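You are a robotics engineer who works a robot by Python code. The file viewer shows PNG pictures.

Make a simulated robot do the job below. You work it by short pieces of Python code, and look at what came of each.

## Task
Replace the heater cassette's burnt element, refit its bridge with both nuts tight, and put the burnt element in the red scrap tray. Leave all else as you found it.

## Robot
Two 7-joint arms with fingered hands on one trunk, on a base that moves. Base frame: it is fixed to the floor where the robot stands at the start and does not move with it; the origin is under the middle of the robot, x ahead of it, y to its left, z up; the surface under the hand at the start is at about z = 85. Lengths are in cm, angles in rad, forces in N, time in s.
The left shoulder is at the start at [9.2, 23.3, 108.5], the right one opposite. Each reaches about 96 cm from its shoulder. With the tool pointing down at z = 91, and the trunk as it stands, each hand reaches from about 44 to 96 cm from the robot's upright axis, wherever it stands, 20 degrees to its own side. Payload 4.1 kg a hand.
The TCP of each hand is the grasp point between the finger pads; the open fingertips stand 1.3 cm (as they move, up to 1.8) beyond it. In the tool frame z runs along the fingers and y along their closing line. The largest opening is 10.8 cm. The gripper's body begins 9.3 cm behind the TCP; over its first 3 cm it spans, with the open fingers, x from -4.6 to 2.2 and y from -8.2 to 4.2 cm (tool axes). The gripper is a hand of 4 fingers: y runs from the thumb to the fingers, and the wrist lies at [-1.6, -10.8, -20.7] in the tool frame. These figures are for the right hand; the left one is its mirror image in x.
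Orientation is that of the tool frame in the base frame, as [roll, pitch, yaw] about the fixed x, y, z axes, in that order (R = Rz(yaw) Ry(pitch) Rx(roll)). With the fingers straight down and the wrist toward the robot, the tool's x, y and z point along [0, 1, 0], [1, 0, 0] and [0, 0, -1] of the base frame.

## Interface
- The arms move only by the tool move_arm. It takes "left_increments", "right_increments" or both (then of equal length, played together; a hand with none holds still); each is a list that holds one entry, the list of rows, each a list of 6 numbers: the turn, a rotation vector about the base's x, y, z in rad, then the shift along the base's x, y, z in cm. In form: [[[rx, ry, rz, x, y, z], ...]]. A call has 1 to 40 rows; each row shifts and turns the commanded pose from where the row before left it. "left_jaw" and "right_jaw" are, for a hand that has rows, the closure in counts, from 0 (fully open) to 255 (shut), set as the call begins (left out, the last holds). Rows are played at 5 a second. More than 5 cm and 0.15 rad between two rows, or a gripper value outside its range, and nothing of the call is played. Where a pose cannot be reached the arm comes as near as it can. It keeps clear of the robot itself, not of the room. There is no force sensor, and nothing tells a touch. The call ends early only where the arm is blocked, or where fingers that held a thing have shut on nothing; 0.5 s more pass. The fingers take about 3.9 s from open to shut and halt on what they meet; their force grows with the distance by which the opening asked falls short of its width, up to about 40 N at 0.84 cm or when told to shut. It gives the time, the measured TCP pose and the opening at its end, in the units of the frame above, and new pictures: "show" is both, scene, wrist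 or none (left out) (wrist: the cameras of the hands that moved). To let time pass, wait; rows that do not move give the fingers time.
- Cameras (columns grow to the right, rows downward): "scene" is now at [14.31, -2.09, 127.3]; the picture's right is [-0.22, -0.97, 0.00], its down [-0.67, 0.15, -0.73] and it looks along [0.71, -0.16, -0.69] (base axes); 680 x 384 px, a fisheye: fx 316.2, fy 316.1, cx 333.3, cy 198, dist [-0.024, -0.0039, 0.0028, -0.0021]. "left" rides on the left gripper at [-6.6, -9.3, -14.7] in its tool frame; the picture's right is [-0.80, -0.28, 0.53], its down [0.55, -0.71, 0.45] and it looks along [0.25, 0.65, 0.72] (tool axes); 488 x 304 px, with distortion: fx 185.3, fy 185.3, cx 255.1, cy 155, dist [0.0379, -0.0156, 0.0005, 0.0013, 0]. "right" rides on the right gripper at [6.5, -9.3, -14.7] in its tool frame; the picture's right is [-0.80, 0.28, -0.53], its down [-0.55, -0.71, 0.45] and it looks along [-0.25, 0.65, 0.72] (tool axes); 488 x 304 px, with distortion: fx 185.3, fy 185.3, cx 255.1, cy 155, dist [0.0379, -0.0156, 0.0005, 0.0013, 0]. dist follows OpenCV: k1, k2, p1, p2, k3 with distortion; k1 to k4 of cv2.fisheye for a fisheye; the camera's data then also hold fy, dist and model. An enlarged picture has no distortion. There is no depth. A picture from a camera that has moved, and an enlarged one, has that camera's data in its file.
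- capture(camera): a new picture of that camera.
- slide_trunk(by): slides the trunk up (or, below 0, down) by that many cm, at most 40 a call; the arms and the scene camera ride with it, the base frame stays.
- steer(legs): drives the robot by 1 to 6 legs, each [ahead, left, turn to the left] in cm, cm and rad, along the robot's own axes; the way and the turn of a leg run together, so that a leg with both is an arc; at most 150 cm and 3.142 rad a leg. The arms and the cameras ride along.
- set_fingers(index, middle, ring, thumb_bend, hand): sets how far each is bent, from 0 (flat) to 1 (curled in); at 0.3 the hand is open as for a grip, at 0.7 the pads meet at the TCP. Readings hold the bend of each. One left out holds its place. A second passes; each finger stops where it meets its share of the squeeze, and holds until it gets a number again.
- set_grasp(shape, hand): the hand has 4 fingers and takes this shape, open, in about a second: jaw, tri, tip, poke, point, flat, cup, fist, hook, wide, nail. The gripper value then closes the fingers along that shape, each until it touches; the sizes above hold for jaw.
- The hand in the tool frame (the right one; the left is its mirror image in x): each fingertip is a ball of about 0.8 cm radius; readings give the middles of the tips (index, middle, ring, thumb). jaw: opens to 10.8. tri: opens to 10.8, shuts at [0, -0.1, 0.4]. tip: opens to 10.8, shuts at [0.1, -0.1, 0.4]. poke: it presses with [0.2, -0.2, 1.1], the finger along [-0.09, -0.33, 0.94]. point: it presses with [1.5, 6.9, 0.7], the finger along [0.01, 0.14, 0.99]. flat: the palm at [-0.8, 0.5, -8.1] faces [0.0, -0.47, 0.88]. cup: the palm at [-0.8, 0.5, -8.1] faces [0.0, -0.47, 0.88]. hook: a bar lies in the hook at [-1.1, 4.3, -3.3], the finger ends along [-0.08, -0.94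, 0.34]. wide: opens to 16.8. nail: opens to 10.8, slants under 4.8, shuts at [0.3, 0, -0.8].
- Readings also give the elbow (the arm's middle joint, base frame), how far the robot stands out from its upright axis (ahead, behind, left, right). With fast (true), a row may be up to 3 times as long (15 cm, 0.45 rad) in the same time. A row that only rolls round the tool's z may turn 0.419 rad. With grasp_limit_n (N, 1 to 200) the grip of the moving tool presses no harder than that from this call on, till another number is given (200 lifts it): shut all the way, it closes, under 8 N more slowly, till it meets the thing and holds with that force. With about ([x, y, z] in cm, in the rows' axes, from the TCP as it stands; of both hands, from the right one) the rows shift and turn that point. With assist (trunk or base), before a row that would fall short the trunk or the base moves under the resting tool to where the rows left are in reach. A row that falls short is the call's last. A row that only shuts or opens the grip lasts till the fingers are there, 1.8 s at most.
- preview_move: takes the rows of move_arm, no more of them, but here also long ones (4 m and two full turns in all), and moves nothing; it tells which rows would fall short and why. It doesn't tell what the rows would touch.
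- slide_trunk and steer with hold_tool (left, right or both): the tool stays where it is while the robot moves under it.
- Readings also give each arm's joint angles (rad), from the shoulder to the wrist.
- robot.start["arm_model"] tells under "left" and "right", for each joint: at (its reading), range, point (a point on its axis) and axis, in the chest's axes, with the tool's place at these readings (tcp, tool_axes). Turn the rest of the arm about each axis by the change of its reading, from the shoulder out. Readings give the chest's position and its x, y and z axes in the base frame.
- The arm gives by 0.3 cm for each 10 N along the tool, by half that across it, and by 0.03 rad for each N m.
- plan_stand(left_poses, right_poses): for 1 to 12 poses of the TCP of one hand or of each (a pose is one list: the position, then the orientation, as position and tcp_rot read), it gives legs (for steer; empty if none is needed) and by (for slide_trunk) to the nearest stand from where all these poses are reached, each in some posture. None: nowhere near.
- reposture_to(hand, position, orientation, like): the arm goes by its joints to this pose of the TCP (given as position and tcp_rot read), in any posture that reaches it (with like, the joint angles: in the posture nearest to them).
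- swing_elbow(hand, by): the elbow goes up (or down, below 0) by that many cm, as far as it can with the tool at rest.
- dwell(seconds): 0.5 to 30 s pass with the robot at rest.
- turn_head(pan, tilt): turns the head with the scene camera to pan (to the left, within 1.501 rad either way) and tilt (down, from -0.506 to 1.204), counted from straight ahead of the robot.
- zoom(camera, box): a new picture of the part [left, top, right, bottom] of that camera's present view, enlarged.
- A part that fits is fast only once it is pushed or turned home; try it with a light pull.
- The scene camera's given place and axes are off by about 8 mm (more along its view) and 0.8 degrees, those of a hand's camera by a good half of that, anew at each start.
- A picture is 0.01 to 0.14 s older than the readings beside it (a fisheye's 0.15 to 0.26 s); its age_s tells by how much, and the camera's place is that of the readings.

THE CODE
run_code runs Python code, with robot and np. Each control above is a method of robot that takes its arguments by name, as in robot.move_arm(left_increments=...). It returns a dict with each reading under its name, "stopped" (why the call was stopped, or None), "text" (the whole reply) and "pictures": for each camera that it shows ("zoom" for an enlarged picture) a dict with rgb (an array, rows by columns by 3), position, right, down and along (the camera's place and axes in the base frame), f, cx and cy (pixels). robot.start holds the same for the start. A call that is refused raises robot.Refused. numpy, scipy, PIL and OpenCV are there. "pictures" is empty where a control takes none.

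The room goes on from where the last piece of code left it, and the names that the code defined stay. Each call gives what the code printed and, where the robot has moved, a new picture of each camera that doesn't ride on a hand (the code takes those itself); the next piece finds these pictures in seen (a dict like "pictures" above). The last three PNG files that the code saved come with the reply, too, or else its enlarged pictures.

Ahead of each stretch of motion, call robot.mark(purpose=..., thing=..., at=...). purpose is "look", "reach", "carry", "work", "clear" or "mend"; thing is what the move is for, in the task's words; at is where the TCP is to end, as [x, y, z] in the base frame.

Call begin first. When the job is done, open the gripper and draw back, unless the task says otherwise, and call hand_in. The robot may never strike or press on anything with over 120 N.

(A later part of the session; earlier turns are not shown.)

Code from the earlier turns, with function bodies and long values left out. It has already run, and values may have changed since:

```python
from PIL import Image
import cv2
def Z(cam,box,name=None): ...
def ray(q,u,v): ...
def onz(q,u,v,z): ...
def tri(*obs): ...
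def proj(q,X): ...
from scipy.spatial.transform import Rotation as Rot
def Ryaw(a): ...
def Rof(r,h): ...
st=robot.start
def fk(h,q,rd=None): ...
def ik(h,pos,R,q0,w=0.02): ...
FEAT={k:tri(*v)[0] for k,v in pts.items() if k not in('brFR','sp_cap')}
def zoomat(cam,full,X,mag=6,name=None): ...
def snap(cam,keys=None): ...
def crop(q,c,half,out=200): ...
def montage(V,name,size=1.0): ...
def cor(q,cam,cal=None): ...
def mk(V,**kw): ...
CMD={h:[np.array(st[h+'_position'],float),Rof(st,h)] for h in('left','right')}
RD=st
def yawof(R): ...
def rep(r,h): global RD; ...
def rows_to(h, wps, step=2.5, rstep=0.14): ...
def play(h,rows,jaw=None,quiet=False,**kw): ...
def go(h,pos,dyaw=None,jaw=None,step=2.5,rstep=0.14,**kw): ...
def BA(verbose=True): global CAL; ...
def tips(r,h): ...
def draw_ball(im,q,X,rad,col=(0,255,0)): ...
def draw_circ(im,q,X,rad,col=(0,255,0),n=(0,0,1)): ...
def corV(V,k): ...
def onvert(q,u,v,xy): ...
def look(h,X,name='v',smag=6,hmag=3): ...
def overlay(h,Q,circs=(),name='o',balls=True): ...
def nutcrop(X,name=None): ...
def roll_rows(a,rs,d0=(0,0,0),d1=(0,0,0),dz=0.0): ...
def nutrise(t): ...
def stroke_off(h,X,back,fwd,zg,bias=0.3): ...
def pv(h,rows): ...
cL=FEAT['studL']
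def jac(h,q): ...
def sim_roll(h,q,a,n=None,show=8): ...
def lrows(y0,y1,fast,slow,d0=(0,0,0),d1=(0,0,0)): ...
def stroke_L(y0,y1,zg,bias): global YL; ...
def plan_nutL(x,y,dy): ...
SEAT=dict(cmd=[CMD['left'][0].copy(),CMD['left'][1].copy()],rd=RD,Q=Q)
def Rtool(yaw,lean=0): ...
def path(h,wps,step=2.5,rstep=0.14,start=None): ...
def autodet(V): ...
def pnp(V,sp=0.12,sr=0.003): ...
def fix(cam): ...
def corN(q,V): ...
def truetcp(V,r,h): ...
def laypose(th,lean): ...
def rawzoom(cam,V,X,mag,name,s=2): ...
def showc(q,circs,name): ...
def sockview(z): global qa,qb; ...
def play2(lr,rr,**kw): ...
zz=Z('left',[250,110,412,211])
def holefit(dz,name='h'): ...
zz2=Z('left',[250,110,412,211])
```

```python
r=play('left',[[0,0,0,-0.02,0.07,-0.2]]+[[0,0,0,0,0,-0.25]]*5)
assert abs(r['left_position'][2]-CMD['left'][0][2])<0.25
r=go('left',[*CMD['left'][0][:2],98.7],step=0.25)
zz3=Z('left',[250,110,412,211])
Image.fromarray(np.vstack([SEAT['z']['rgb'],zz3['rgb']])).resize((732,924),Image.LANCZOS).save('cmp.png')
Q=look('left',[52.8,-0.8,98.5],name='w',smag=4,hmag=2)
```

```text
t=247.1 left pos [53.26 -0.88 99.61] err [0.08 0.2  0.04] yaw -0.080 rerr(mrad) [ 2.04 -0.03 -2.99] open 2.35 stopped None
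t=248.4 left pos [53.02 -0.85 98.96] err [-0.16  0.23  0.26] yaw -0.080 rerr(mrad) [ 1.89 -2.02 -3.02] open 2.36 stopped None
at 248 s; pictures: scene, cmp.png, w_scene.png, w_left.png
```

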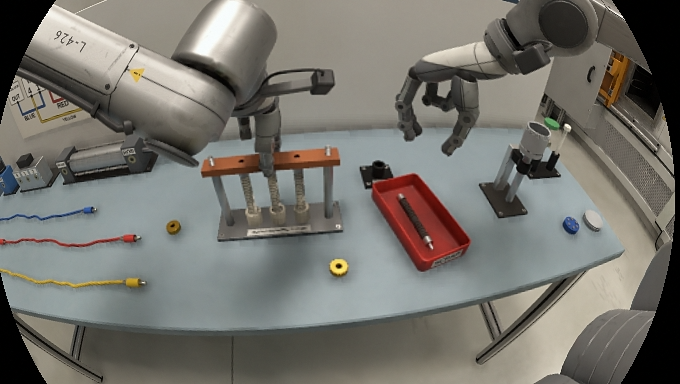

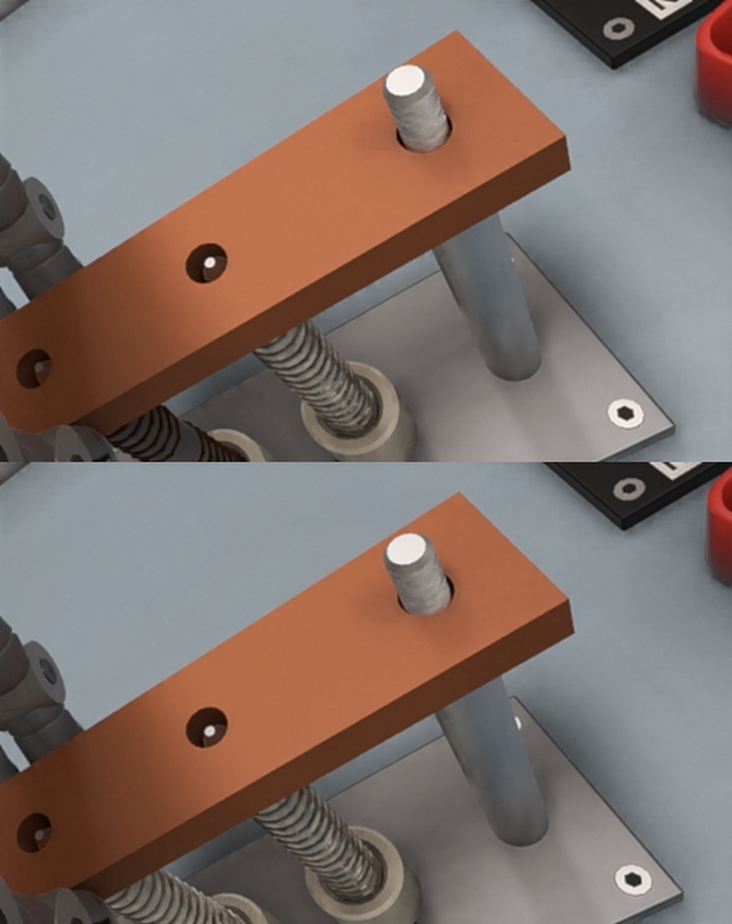

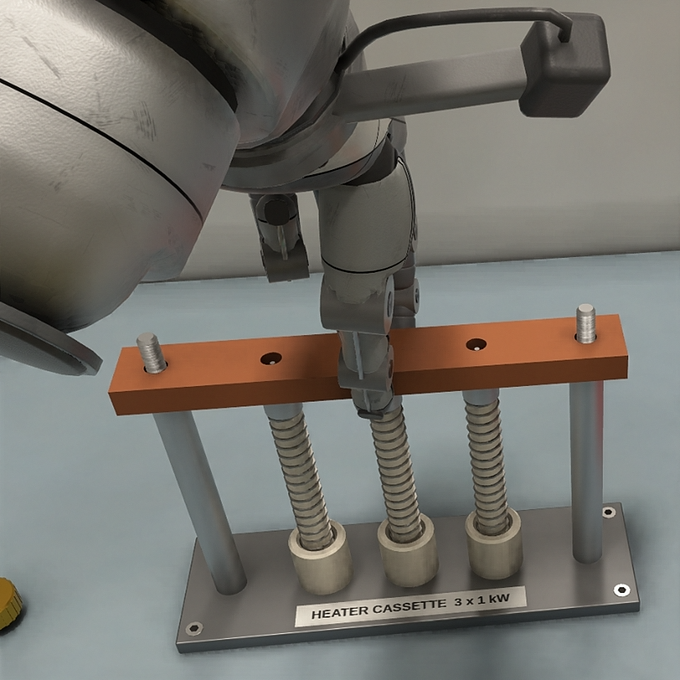

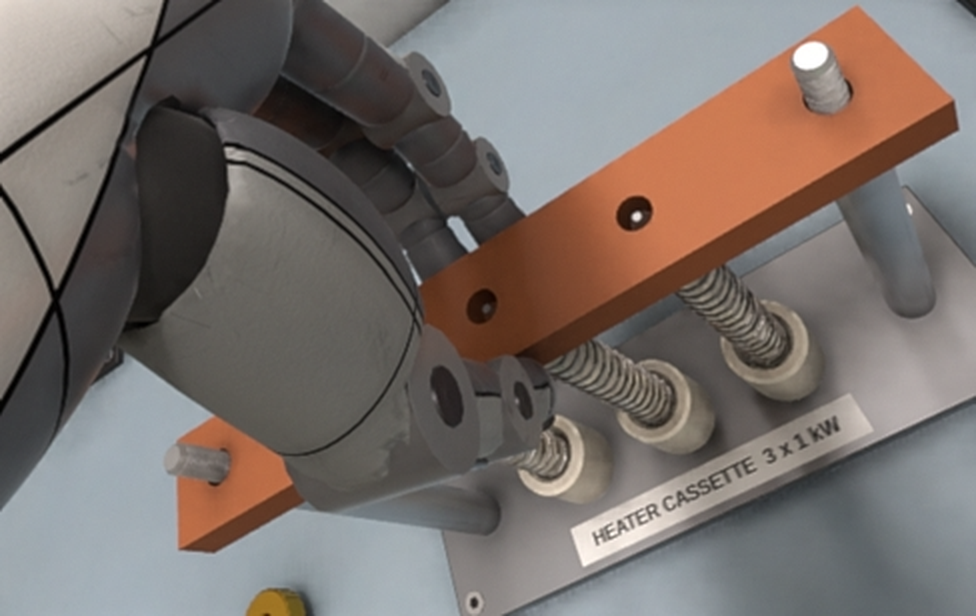

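```python
r=play('left',[[0,0,0,0,0,-0.2]])
robot.mark(purpose='clear',thing='bridge',at=[53.2,-1,103])
r=play('left',[[0]*6],jaw=140)
r=go('left',CMD['left'][0]+[0,0,4.2],step=1.4)
HF=holefit(0.0)
Q=look('left',[52.8,-0.8,98.5],name='w',smag=4,hmag=2)
```

```text
t=249.1 left pos [53.15 -0.9  98.81] err [-0.03  0.18  0.31] yaw -0.082 rerr(mrad) [-1.28 -3.96 -5.03] open 2.41 stopped None
t=250.6 left pos [53.15 -0.81 98.49] err [-0.03  0.27 -0.01] yaw -0.080 rerr(mrad) [ 1.96 -1.02 -3.01] open 4.87 stopped None
t=251.7 left pos [ 53.19  -0.8  102.77] err [0.01 0.28 0.07] yaw -0.080 rerr(mrad) [-0.03 -0.87 -3.  ] open 4.92 stopped None
scene ['scrFR', 'scrBR', 'sp_scrBL', 'sp_scrFL', 'scrFL'] cost 0.2 dpos [ 0.03 -0.   -0.03] drot [-0.48  0.07  0.77]
left ['scrFR', 'sp_scrBL', 'sp_scrFL', 'scrFL', 'sp_scrFR'] cost 1.2 dpos [ 0.06 -0.01 -0.12] drot [-0.86 -0.38 -1.63]
right ['scrFR', 'scrBR', 'sp_scrFL', 'sp_scrBR', 'scrFL', 'scrBL'] cost 0.7 dpos [ 0.08  0.02 -0.03] drot [-0.97 -1.02  1.08]
at 252 s; pictures: scene, h.png, w_scene.png, w_left.png
```

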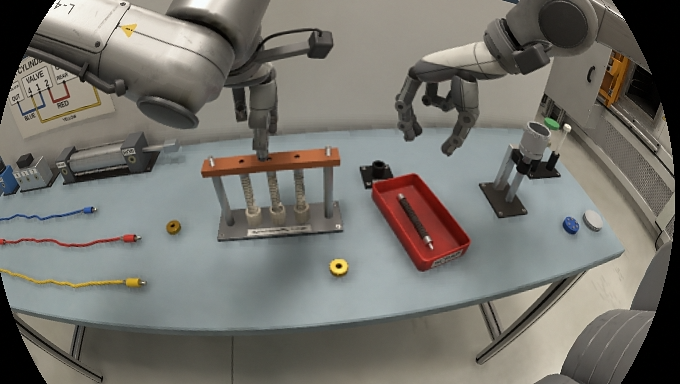

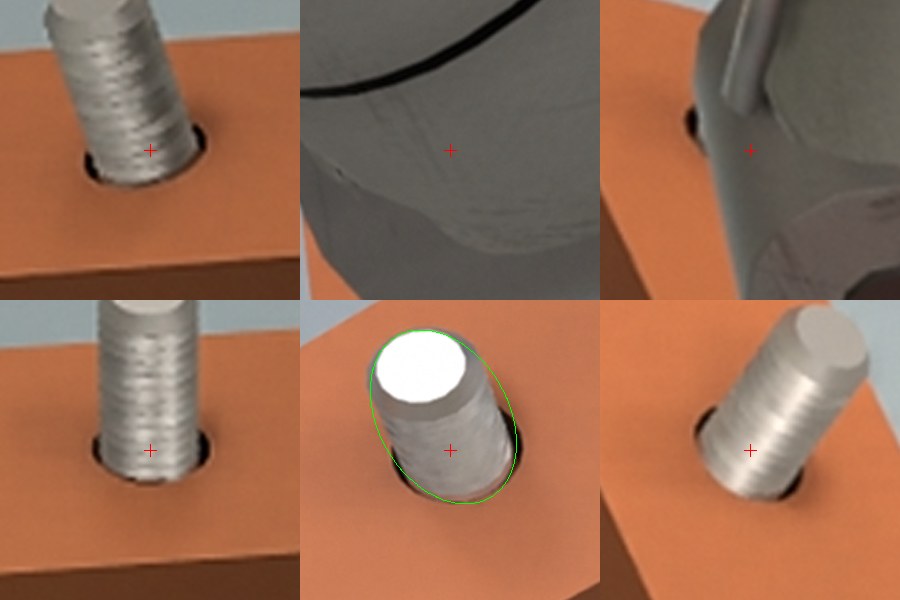

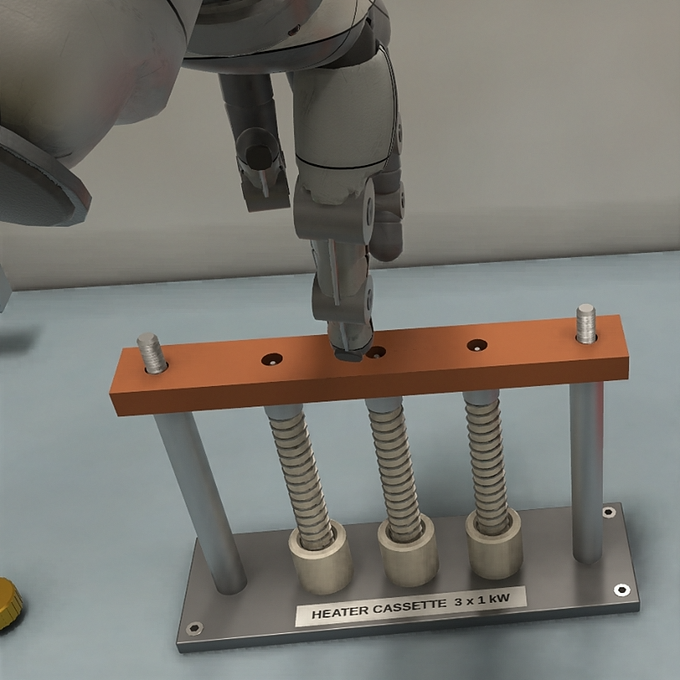

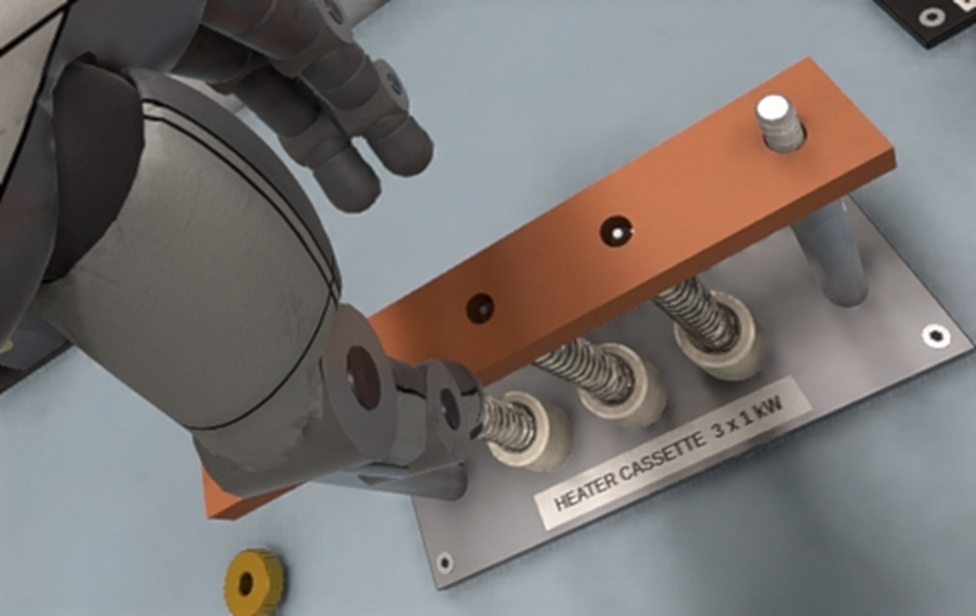

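```python
VV={c:fix(c) for c in('scene','left','right')}
def tiles(VV,X,circs,half=2.0,out=400,mag=6):
    ims=[];qs=[]
    for cam,V in VV.items():
        q=rawzoom(cam,V,X,mag if cam!='scene' else 10,None,1.0);c=proj(q,X);hf=half*q['f']/((X-q['position'])@q['along'])
        q2=dict(q);q2['rgb'],s=crop(q,c,hf,out);q2['f']=q['f']*s;q2['cx']=(q['cx']-c[0])*s+out/2;q2['cy']=(q['cy']-c[1])*s+out/2
        im=(255*(q2['rgb']/255.)**0.75).astype(np.uint8)
        for cc in circs: draw_circ(im,q2,*cc)
        ims.append(im);qs.append(q2)
    return np.hstack(ims),qs
XL=np.array([54.5,19.35,86.6]);XR=np.array([40.75,-8.8,86.6])
a,qL=tiles(VV,XL,[(XL,0.52),(XL-[0,0,.1],1.4)]);b,qR=tiles(VV,XR,[(XR,0.52),(XR-[0,0,.1],1.4)])
Image.fromarray(np.vstack([a,b])).save('n.png')
```

```text
scene ['scrFR', 'scrBR', 'sp_scrBL', 'sp_scrFL', 'scrFL'] cost 0.2 dpos [ 0.03 -0.   -0.03] drot [-0.48  0.07  0.76]
left ['scrFR', 'sp_scrBL', 'sp_scrFL', 'scrFL', 'sp_scrFR'] cost 1.2 dpos [ 0.06 -0.01 -0.12] drot [-0.85 -0.37 -1.63]
right ['scrFR', 'scrBR', 'sp_scrFL', 'sp_scrBR', 'scrFL', 'scrBL'] cost 0.7 dpos [ 0.08  0.02 -0.03] drot [-0.98 -1.02  1.06]
at 252 s; pictures: n.png
```

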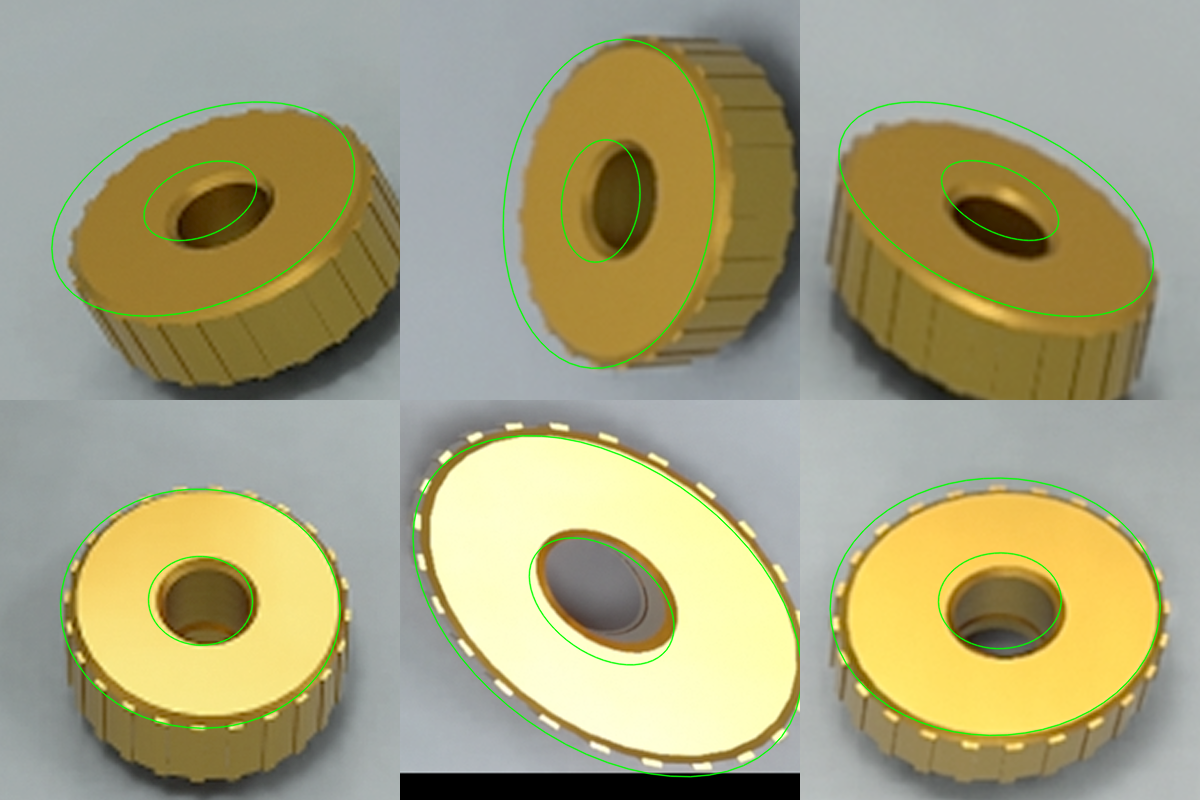

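```python
XL,e=tri((qL[0],218,209),(qL[1],217,199),(qL[2],198,218));print(XL,e)
XR,e=tri((qR[0],206,201),(qR[1],207,191),(qR[2],206,211));print(XR,e)
tg=np.array([XL[0]+0.2+0.12,XL[1]-0.22,86.42])
robot.mark(purpose='reach',thing='left nut',at=[float(x) for x in tg])
r=play('left',path('left',[([53.4,2,104.2],Rtool(-0.07)),([54.3,14,104.2],Rtool(0)),([tg[0],tg[1]-0.5,100],None),([tg[0],tg[1],95],None),([tg[0],tg[1],88.6],None)]),jaw=150)
V=fix('left');print(truetcp(V,r,'left')[0])
Q=look('left',XL,smag=7)
```

```text
[54.44 19.21 86.5 ] [0.01, 0.01, 0.01]
[40.78 -8.89 86.51] [0.02, 0.02, 0.01]
t=255.2 left pos [54.52 19.44 88.67] err [-0.24  0.45  0.07] yaw -0.004 rerr(mrad) [-3.   -0.59 -3.8 ] open 4.4 stopped None
left ['scrFL', 'scrBL'] cost 0.1 dpos [-0.03 -0.01 -0.01] drot [-0.11  0.37 -0.57]
[54.48 19.42 88.65]
at 255 s; pictures: scene, v_scene.png, v_left.png
```

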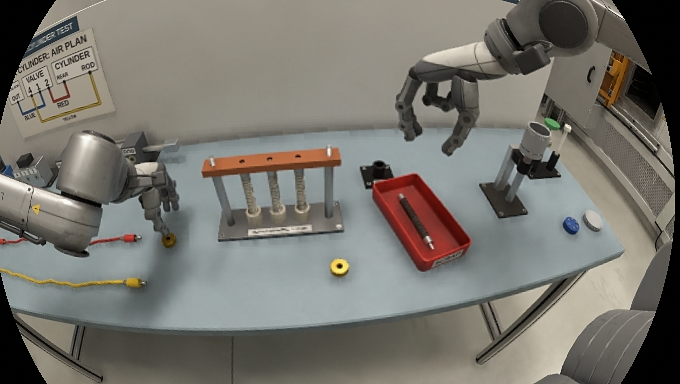

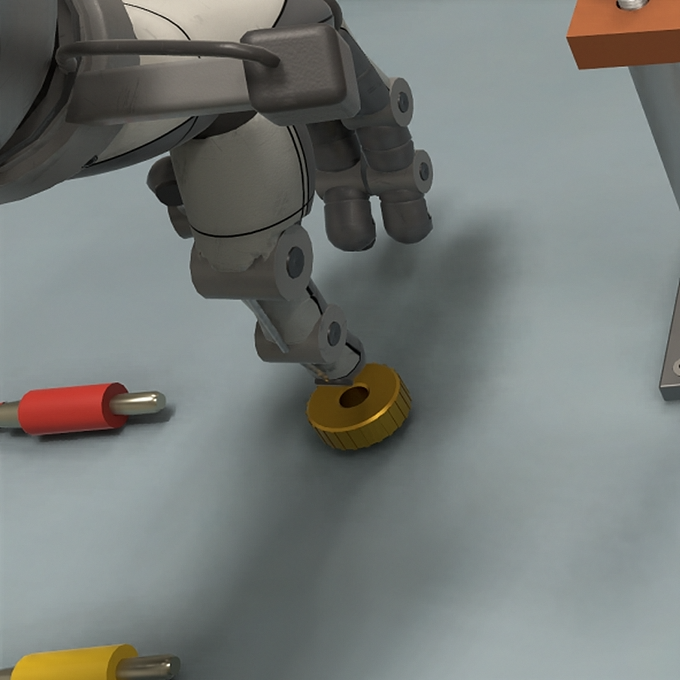

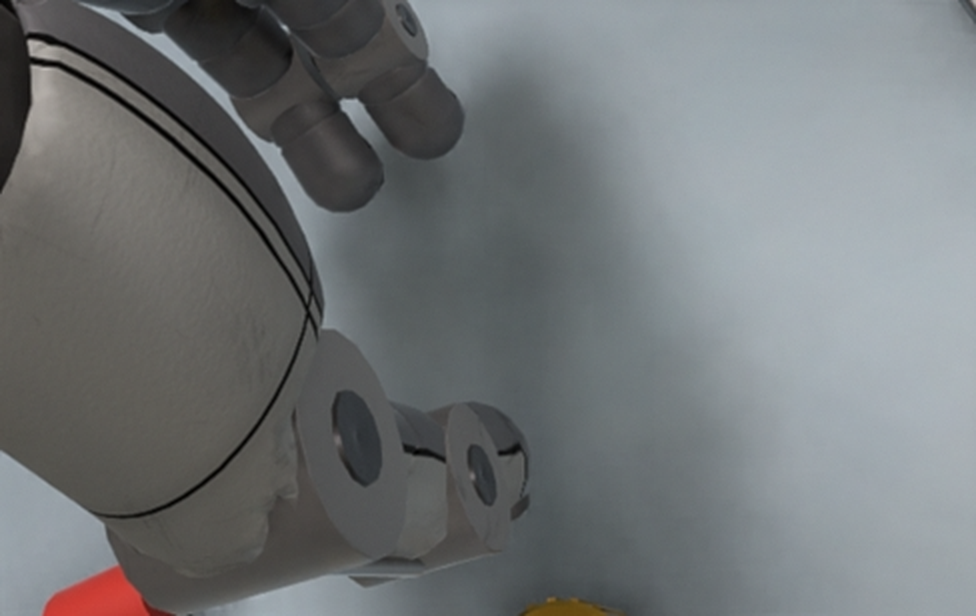

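```python
X2=onz(Q['scene'],354,397,86.5);print(X2)
VV={c:fix(c) for c in('scene','left','right')}
a,qL=tiles(VV,X2,[(X2,0.52),(X2-[0,0,.1],1.4)])
b,qR=tiles({k:VV[k] for k in('scene','right')},XR,[(XR,0.52),(XR-[0,0,.1],1.4)])
Image.fromarray(np.vstack([a,np.hstack([b,np.zeros((400,400,3),np.uint8)])])).save('n.png')
Image.fromarray(VV['left']['full']['rgb']).resize((976,608)).save('f.png')
Image.fromarray(VV['right']['full']['rgb']).resize((976,608)).save('g.png')
print(RD['text'])
```

```text
[51.33 19.74 86.5 ]
scene ['scrFR', 'scrBR', 'sp_scrBL', 'sp_scrFL', 'scrFL'] cost 0.2 dpos [ 0.04 -0.01 -0.04] drot [-0.09  0.14  0.62]
left ['scrFL', 'scrBL'] cost 0.1 dpos [-0.03 -0.01 -0.02] drot [-0.12  0.37 -0.71]
right ['scrFR', 'scrBR', 'sp_scrFL', 'sp_scrBR', 'scrFL', 'scrBL'] cost 0.9 dpos [ 0.09  0.02 -0.03] drot [-0.82 -1.07  0.96]
time_s: 255.2
left_position: [54.52, 19.44, 88.67]
left_tcp_rot: [3.141, 0.003, 1.567]
left_opening: 4.4
left_shape: tri
left_bend: [0.54, 0.54, 0.95, 0.54]
left_fingertips: [[-0.89, 2.85, 0.35], [0.95, 2.97, 0.32], [2.75, -0.77, -5.98], [0.26, -2.94, 0.32]]
left_joint angles: [2.0, 1.243, -2.213, 2.47, 0.737, -0.979, 1.93]
left_elbow: [31.98, 48.75, 126.08]
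right_position: [45.07, -21.78, 105.15]
right_tcp_rot: [3.137, -0.004, 2.169]
right_opening: 3.73
right_shape: tri
right_bend: [0.56, 0.57, 0.95, 0.56]
right_fingertips: [[0.94, 2.61, 0.33], [-0.92, 2.57, 0.37], [-2.72, -0.82, -5.99], [-0.17, -2.59, 0.33]]
right_joint angles: [2.087, 1.681, -1.703, 2.196, -1.272, 0.96, -2.805]
right_elbow: [18.12, -56.82, 125.05]
left joints allow a turn about the tool's z of: [0.873, -2.269]
trunk travel left (down, up): [-57.2, 36.8]
robot x, y, heading: [-0.28, 0.08, 0.002]
stands out: [61.5, 28.9, 56.7, 65.1]
chest position: [0.41, -0.04, 106.5]
chest axes: [[1.0, 0.0001, -0.0036], [-0.0001, 1.0, 0.0002], [0.0036, -0.0002, 1.0]]
head pan, tilt: [-0.225, 0.756]
at 255 s; pictures: n.png, f.png, g.png
```

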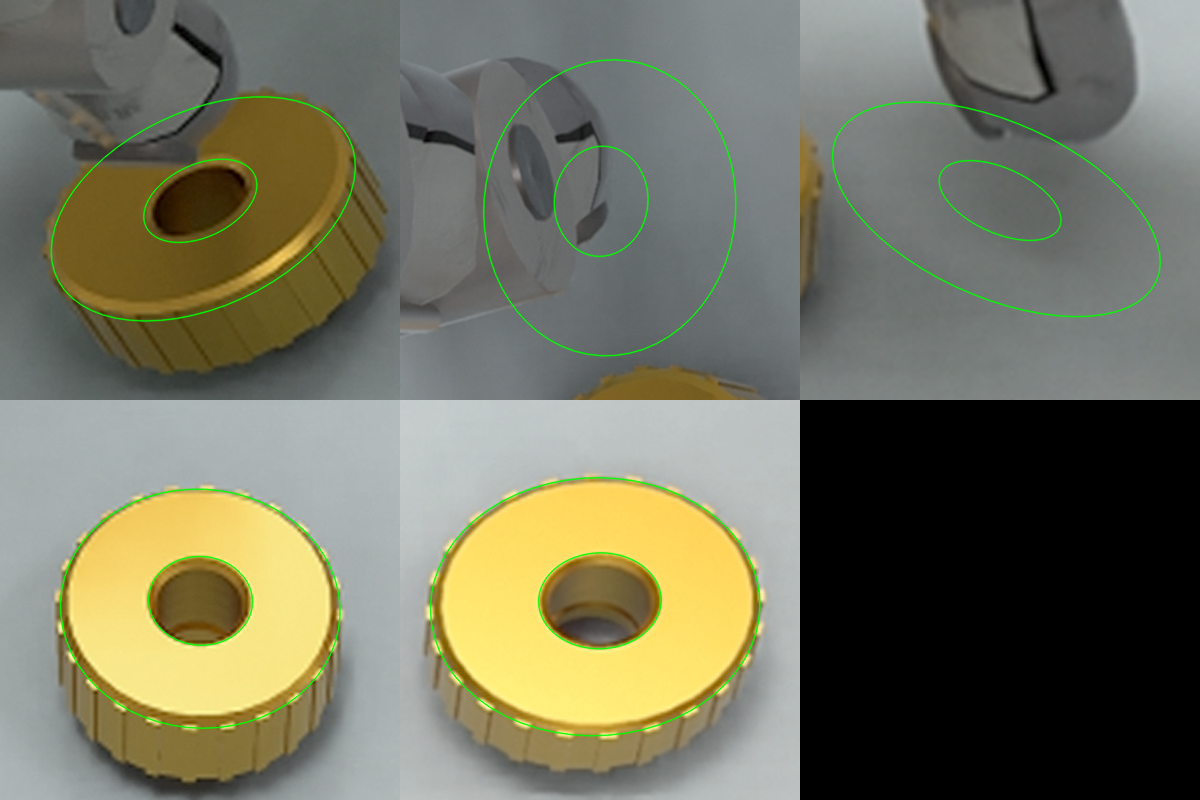

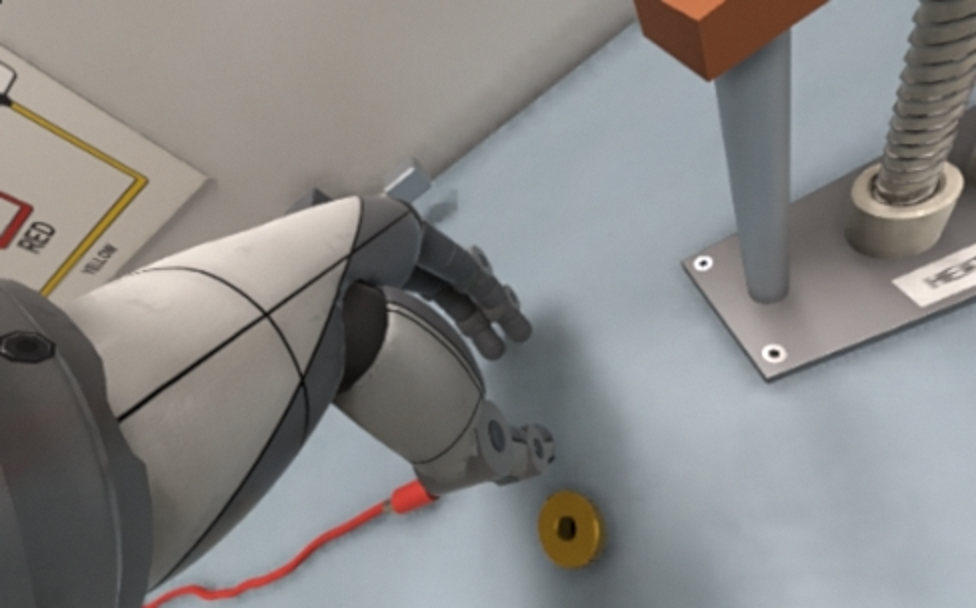

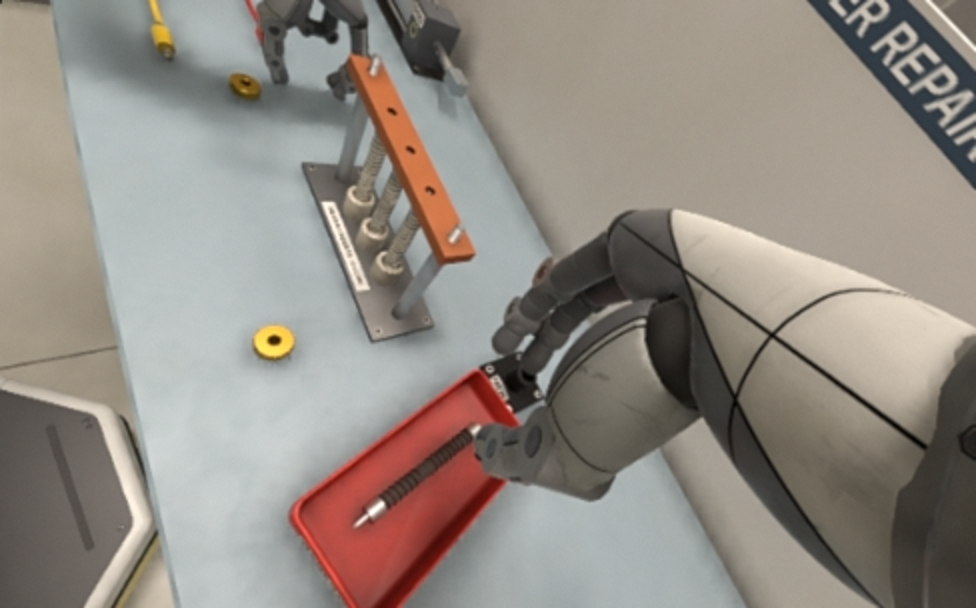

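```python
print(tri((corN(VV['left']['full'],VV['left']),566/2-.25,528/2-.25),(corN(VV['right']['full'],VV['right']),245/2-.25,83/2-.25)),[V['full']['age_s'] for V in VV.values()])
robot.mark(purpose='mend',thing='left nut',at=[54.5,19.4,88.7])
r=robot.dwell(seconds=0.7);rep(r,'left')
VV={c:fix(c) for c in('scene','left','right')}
Image.fromarray(VV['left']['full']['rgb']).resize((976,608)).save('f.png')
Image.fromarray(VV['right']['full']['rgb']).resize((976,608)).save('g.png')
```

```text
(array([48.43, 20.39, 86.41]), [0.02, 0.02]) [0.196, 0.027, 0.036]
t=256.1 left pos [54.47 19.41 88.72] err [-0.29  0.42  0.12] yaw -0.004 rerr(mrad) [-3.   -2.59 -3.79] open 4.4 stopped None
scene ['scrFR', 'scrBR', 'sp_scrBL', 'sp_scrFL', 'scrFL'] cost 0.1 dpos [ 0.02 -0.01 -0.02] drot [-0.33  0.08  0.44]
left ['scrFL', 'scrBL'] cost 0.2 dpos [-0.04 -0.02 -0.01] drot [-0.18  0.36 -0.82]
right ['scrFR', 'scrBR', 'sp_scrFL', 'sp_scrBR', 'scrFL', 'scrBL'] cost 0.8 dpos [ 0.09  0.02 -0.03] drot [-0.87 -0.94  0.94]
at 256 s; pictures: scene, f.png, g.png
```

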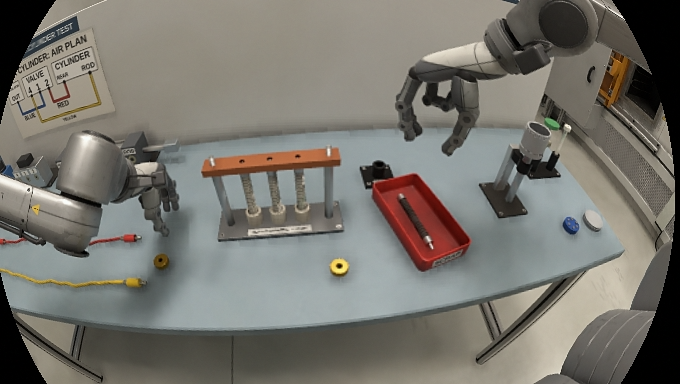

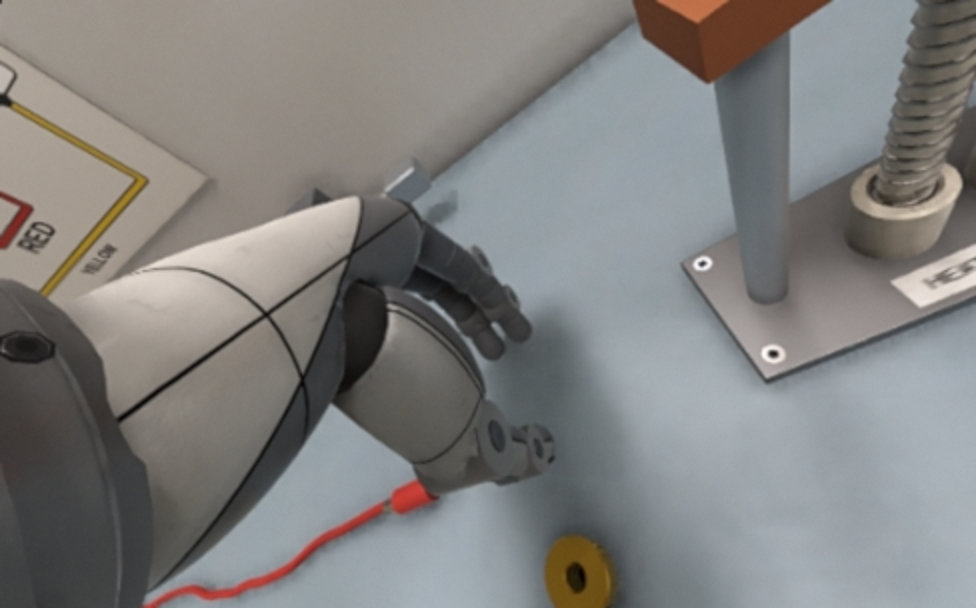

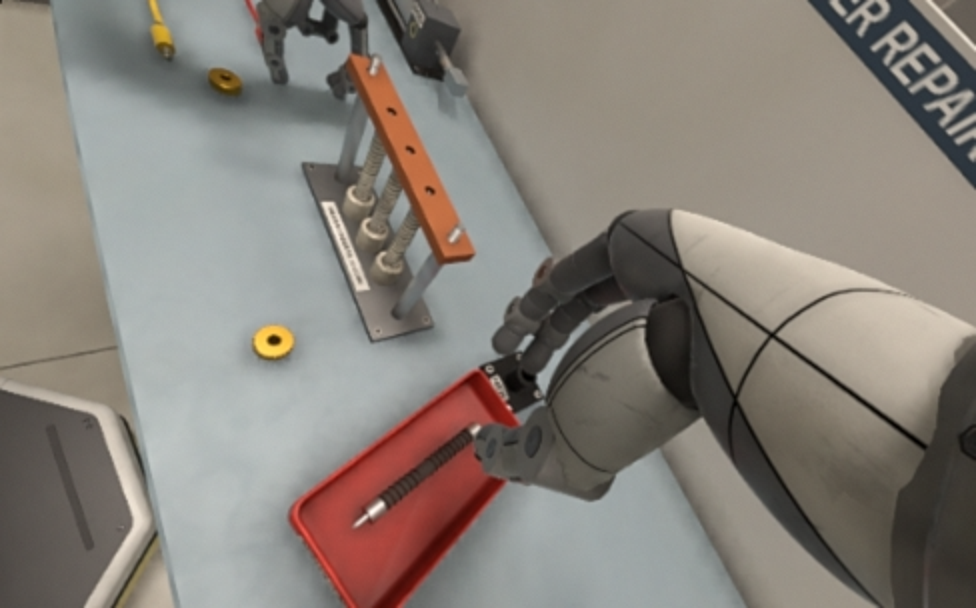

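```python
X2,e=tri((corN(VV['left']['full'],VV['left']),575/2-.25,576/2-.25),(corN(VV['right']['full'],VV['right']),225/2-.25,78/2-.25));print(X2,e)
a,qL=tiles(VV,X2,[(X2,0.52),(X2-[0,0,.1],1.4)])
Y=np.array([44,24.5,85.7]);b,qY=tiles(VV,Y,[(Y,0.1)],half=4,mag=4)
Image.fromarray(np.vstack([a,b])).save('n.png')
for y in(-1.3,-1.7,-2.0):
    print(y)
    rows=path('left',[([54,19.5,91],Rtool(-0.5)),([50,20.3,91],Rtool(-1.1)),([X2[0],X2[1],89],Rtool(y)),([X2[0],X2[1],86.5],None)]);pv('left',rows)
    rows=path('left',[([54,19.5,91],Rtool(-0.5)),([50,20.3,91],Rtool(-1.1)),([X2[0],X2[1],89],Rtool(y)),([X2[0],X2[1],86.5],None),([X2[0],X2[1],92],None),([52,18,103],Rtool(-0.9)),([53.5,11,103.5],Rtool(0.3)),([53.5,7.8,102],Rtool(1.2))],step=8,rstep=0.3);pv('left',rows+[[0,0,-0.6,0,0,0]]*8)
def sim_path(h,wps,every=3):
    q=np.array(RD[h+'_joint angles']);p,R=CMD[h];p=p.copy();off=np.array(RD['chest position'])-st['chest position']
    for i,w in enumerate(path(h,wps,step=1,rstep=0.05)):
        p=p+w[3:];R=Rot.from_rotvec(w[:3]).as_matrix()@R;q0=q;q,e=ik(h,p-off,R,q)
        if i%every==0: print(p,'%.2f'%yawof(R),q,'dq %.2f e %.2f'%(np.abs(q-q0).max(),e),fk(h,q)[2][3])
sim_path('left',[([54,19.5,91],Rtool(-0.5)),([50,20.3,91],Rtool(-1.1)),([X2[0],X2[1],89],Rtool(-1.7)),([X2[0],X2[1],86.5],None)])
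```

```text
[46.78 20.69 86.42] [0.05, 0.05]
-1.3
every row is in reach
every row is in reach
-1.7
every row is in reach
every row is in reach
-2.0
every row is in reach
every row is in reach
[54.69 19.04 88.84] -0.05 [ 2.    1.24 -2.21  2.45  0.74 -0.94  1.89] dq 0.05 e 0.00 [ 32.31  48.56 126.49]
[54.46 19.2  89.56] -0.20 [ 2.02  1.29 -2.23  2.45  0.73 -0.82  1.72] dq 0.06 e 0.00 [ 30.75  49.81 126.63]
[54.23 19.35 90.28] -0.35 [ 2.05  1.33 -2.26  2.43  0.76 -0.7   1.55] dq 0.06 e 0.00 [ 29.34  50.68 126.97]
[54.  19.5 91. ] -0.50 [ 2.1   1.35 -2.31  2.41  0.83 -0.57  1.35] dq 0.07 e 0.00 [ 28.15  51.07 127.68]
[53.  19.7 91. ] -0.65 [ 2.15  1.37 -2.37  2.41  0.9  -0.45  1.15] dq 0.07 e 0.00 [ 27.14  51.32 128.31]
[52.  19.9 91. ] -0.80 [ 2.24  1.36 -2.48  2.41  1.01 -0.31  0.93] dq 0.08 e 0.00 [ 26.46  50.7  129.83]
[51.  20.1 91. ] -0.95 [ 2.33  1.32 -2.57  2.4   1.29 -0.2   0.57] dq 0.17 e 0.00 [ 26.16  49.32 131.87]
[50.  20.3 91. ] -1.10 [ 2.27  1.37 -2.39  2.39  1.81 -0.3  -0.  ] dq 0.16 e 0.00 [ 25.82  50.57 130.56]
[49.2 20.4 90.5] -1.25 [ 2.14  1.41 -2.2   2.35  2.04 -0.43 -0.34] dq 0.10 e 0.00 [ 26.06  52.1  128.14]
[48.39 20.5  90.  ] -1.40 [ 2.04  1.43 -2.07  2.31  2.2  -0.54 -0.59] dq 0.08 e 0.00 [ 26.55  52.78 126.53]
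[47.59 20.59 89.5 ] -1.55 [ 1.97  1.43 -1.97  2.27  2.31 -0.64 -0.8 ] dq 0.07 e 0.00 [ 27.21  53.01 125.4 ]
[46.78 20.69 89.  ] -1.70 [ 1.91  1.41 -1.91  2.24  2.38 -0.73 -0.98] dq 0.06 e 0.00 [ 28.01  52.95 124.57]
[46.78 20.69 86.5 ] -1.70 [ 1.87  1.39 -1.93  2.24  2.35 -0.68 -0.99] dq 0.02 e 0.00 [ 28.98  52.73 123.75]
at 256 s; pictures: scene, n.png
```

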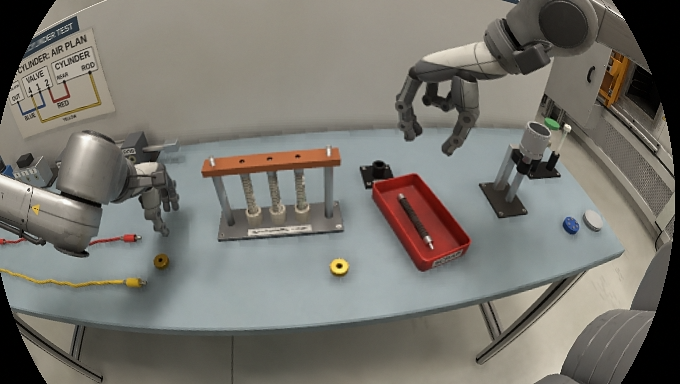

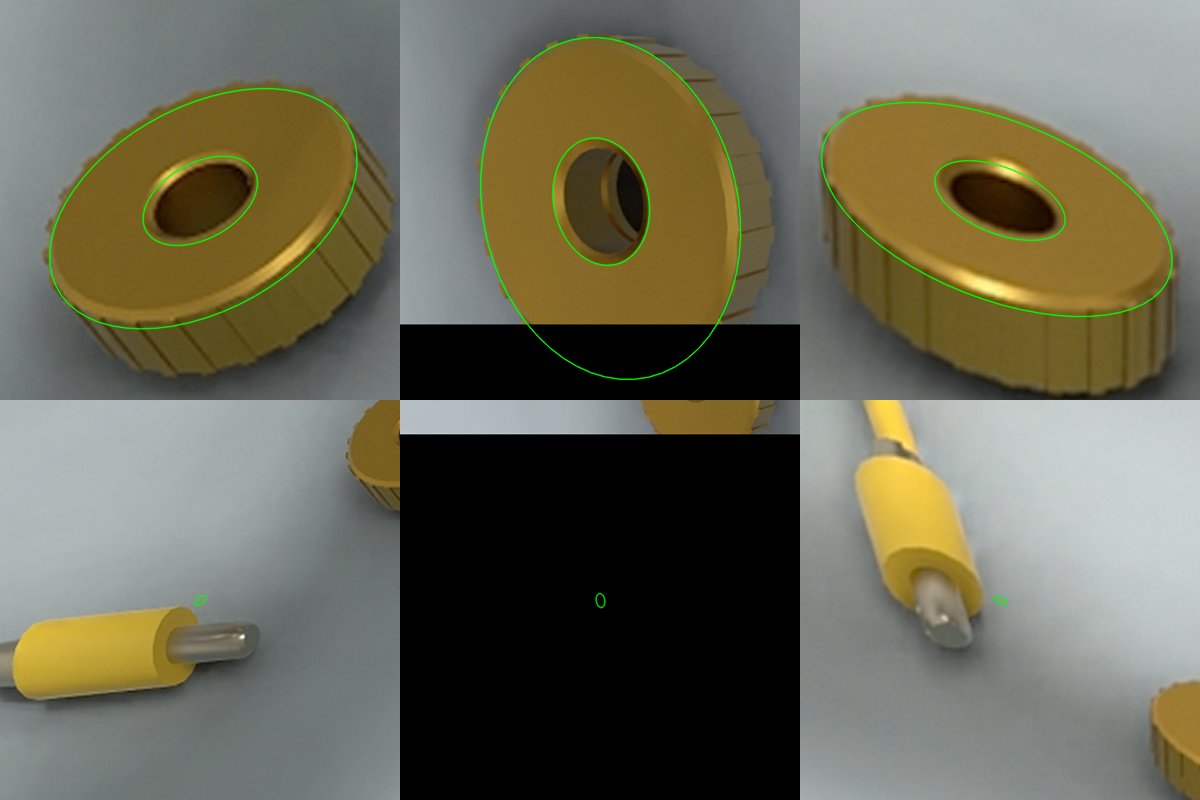

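```python
X2=np.array([46.8,20.68,86.47]);RL=Rtool(-1.5)
want=X2+0.2*RL[:,1];print(want)
robot.mark(purpose='reach',thing='left nut',at=[float(x) for x in want])
tg=want+[0.15,-0.3,0]
r=play('left',path('left',[([54,19.5,91],Rtool(-0.5)),([50,20.1,91],Rtool(-1.1)),([tg[0],tg[1],89.5],RL),([tg[0],tg[1],88.4],None)],rstep=0.085))
print(r['left_joint angles'],r['left_elbow'])
VV={c:fix(c) for c in('scene','left','right')};P=truetcp(VV['left'],r,'left')[0];print(P,want-P)
a,qL=tiles(VV,X2,[(X2,0.52),(X2-[0,0,.1],1.4)],half=4,mag=3)
Image.fromarray(a).save('n.png')
```

```text
[46.81 20.48 86.47]
t=260.6 left pos [46.69 20.47 88.44] err [-0.27  0.29  0.04] yaw -1.496 rerr(mrad) [-7.86  3.44  4.22] open 4.4 stopped None
[1.897, 1.471, -1.92, 2.349, 2.168, -0.6, -0.649] [26.22, 54.39, 123.58]
scene ['scrFR', 'scrBR', 'sp_scrBL', 'sp_scrFL', 'scrFL'] cost 0.1 dpos [ 0.02 -0.01 -0.02] drot [-0.35  0.17  0.38]
left ['scrFR'] cost 1.0 dpos [-0.11 -0.01 -0.02] drot [ 0.44  1.28 -2.76]
right ['scrFR', 'scrBR', 'sp_scrFL', 'sp_scrBR', 'scrFL', 'scrBL'] cost 0.7 dpos [ 0.04 -0.02  0.  ] drot [-1.87 -0.97  1.6 ]
[46.54 20.44 88.4 ] [ 0.27  0.04 -1.93]
at 261 s; pictures: scene, n.png
```

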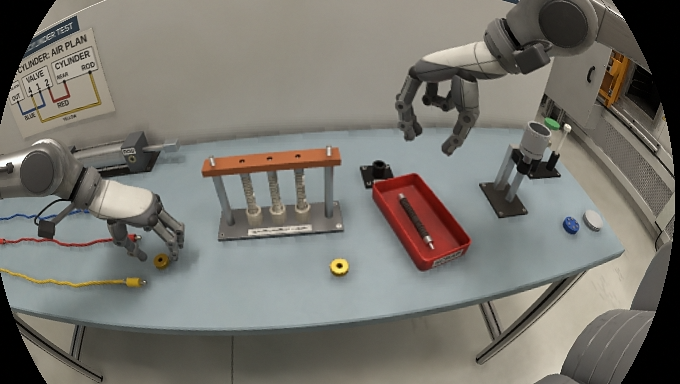

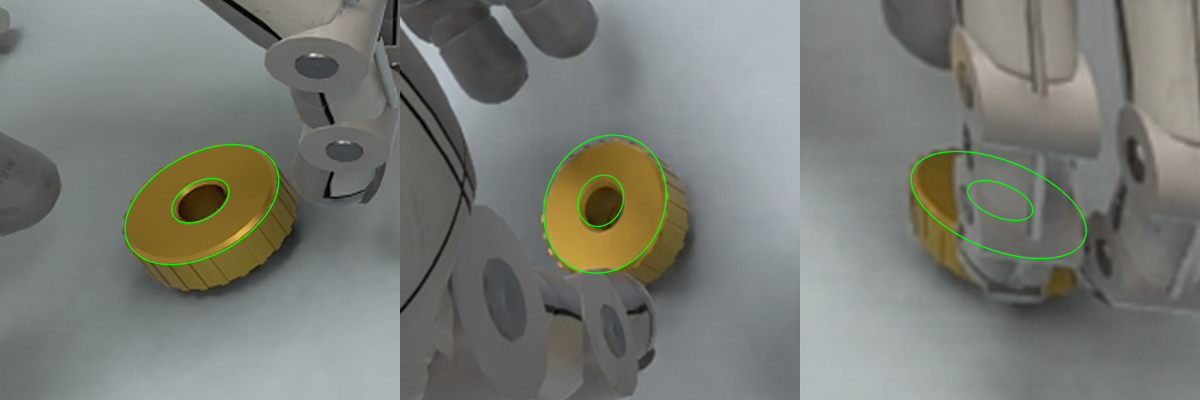

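```python
r=go('left',CMD['left'][0]+[0.18,0.08,-1.95],step=0.65)
r=play('left',[[0]*6],jaw=255,grasp_limit_n=12)
print(r['left_fingertips'])
G0=Z('left',[220,170,301,221])
Q=look('left',X2,smag=9)
```

```text
t=261.8 left pos [46.87 20.71 86.42] err [-0.27  0.45 -0.03] yaw -1.495 rerr(mrad) [-7.87  3.43  5.22] open 4.4 stopped None
t=263.7 left pos [46.86 20.71 86.43] err [-0.28  0.45 -0.02] yaw -1.495 rerr(mrad) [-7.87  3.43  5.22] open 2.0 stopped None
[[-0.97, 1.55, 0.37], [0.98, 1.64, 0.43], [2.68, -0.73, -6.59], [0.1, -1.96, 0.33]]
at 264 s; pictures: scene, v_scene.png, v_left.png
```

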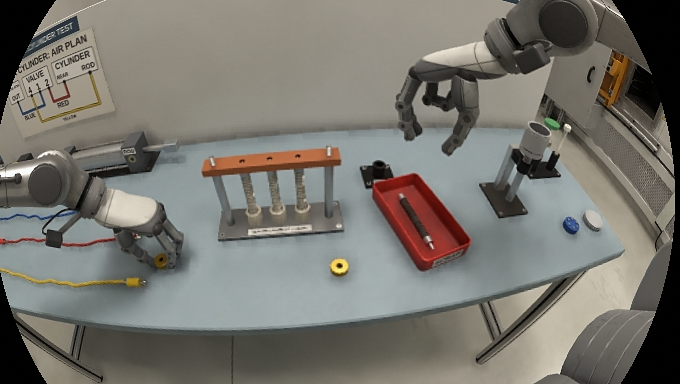

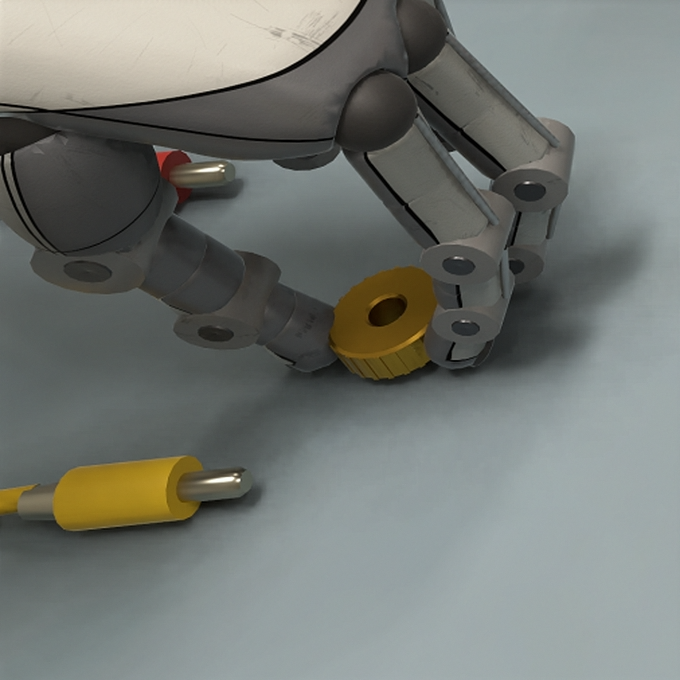

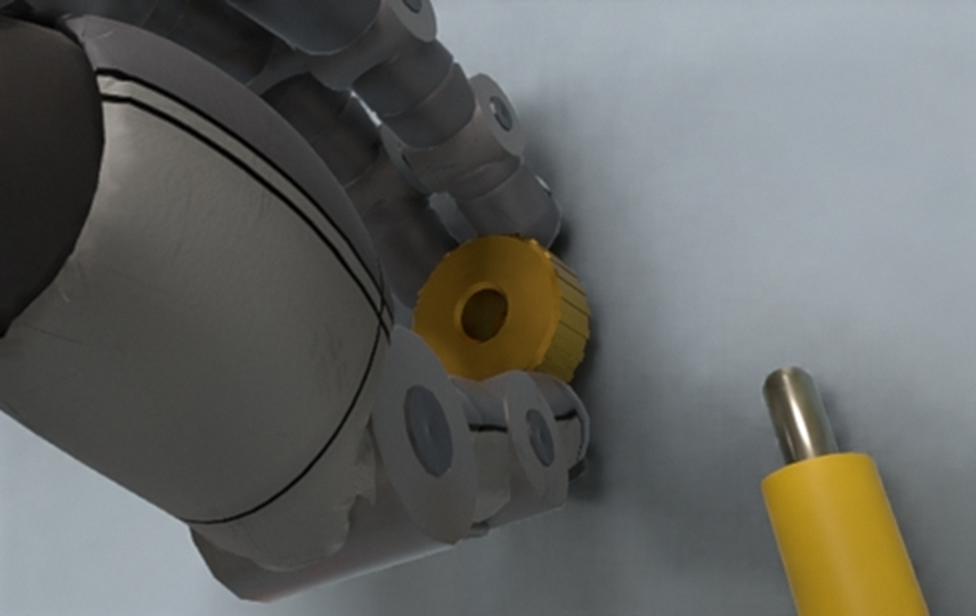

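```python
robot.mark(purpose='carry',thing='left nut',at=[53.6,8.0,101.1])
p=CMD['left'][0]
rows=path('left',[(p+[0,0,1.6],None)],step=0.8)
rows+=path('left',[(p+[0.5,0,8],None),([50,18,102],Rtool(-1.2))],step=2.2,rstep=0.1,start=(p+[0,0,1.6],RL))
rows+=path('left',[([52.5,14,103.6],Rtool(-0.5))],rstep=0.1,start=([50,18,102],Rtool(-1.2)))
rows+=path('left',[([53.75,7.87,103.4],Rtool(1.2)),([53.75,7.87,102.5],None)],rstep=0.145,start=([52.5,14,103.6],Rtool(-0.5)))
print(len(rows));t=pv('left',rows);assert t.startswith('every')
r=play('left',rows);print(r['left_joint angles'],r['left_elbow'])
G1=Z('left',[220,170,301,221]);Image.fromarray(np.hstack([G0['rgb'],G1['rgb']])).save('cmp.png')
VV={c:fix(c) for c in('scene','left','right')};P=truetcp(VV['left'],r,'left')[0];print(P)
X=np.array([cL[0],cL[1],P[2]+0.07])
def nutc(X,n=(0,0,1)):
    n=np.array(n,float);return [(X,0.52,(0,255,0),n),(X-.1*n,1.4,(0,255,0),n),(X-1.05*n,1.4,(0,255,0),n)]
a,qL=tiles(VV,X,nutc(X)+[(cL,0.3,(255,0,0))],half=2.5,out=500,mag=5)
Image.fromarray(a).save('n.png')
```

```text
29
every row is in reach
t=270.7 left pos [ 53.5    8.15 102.45] err [-0.25  0.28 -0.05] yaw 1.199 rerr(mrad) [ 0.55 -0.21 -0.8 ] open 1.97 stopped None
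[2.478, 0.648, -2.033, 2.058, 2.042, -1.447, 2.656] [32.3, 24.2, 140.61]
scene ['scrFR', 'scrBR', 'sp_scrBL', 'sp_scrFL', 'scrFL'] cost 0.2 dpos [ 0.02 -0.01 -0.03] drot [-0.66  0.25  0.7 ]
left ['scrBL'] cost 0.6 dpos [0.09 0.05 0.02] drot [ 1.   -1.72 -0.62]
right ['scrFR', 'scrBR', 'sp_scrFL', 'sp_scrBR', 'scrFL', 'scrBL'] cost 0.8 dpos [ 0.03 -0.02 -0.04] drot [-2.13  0.25 -0.38]
[ 53.62   8.21 102.48]
at 271 s; pictures: scene, cmp.png, n.png
```

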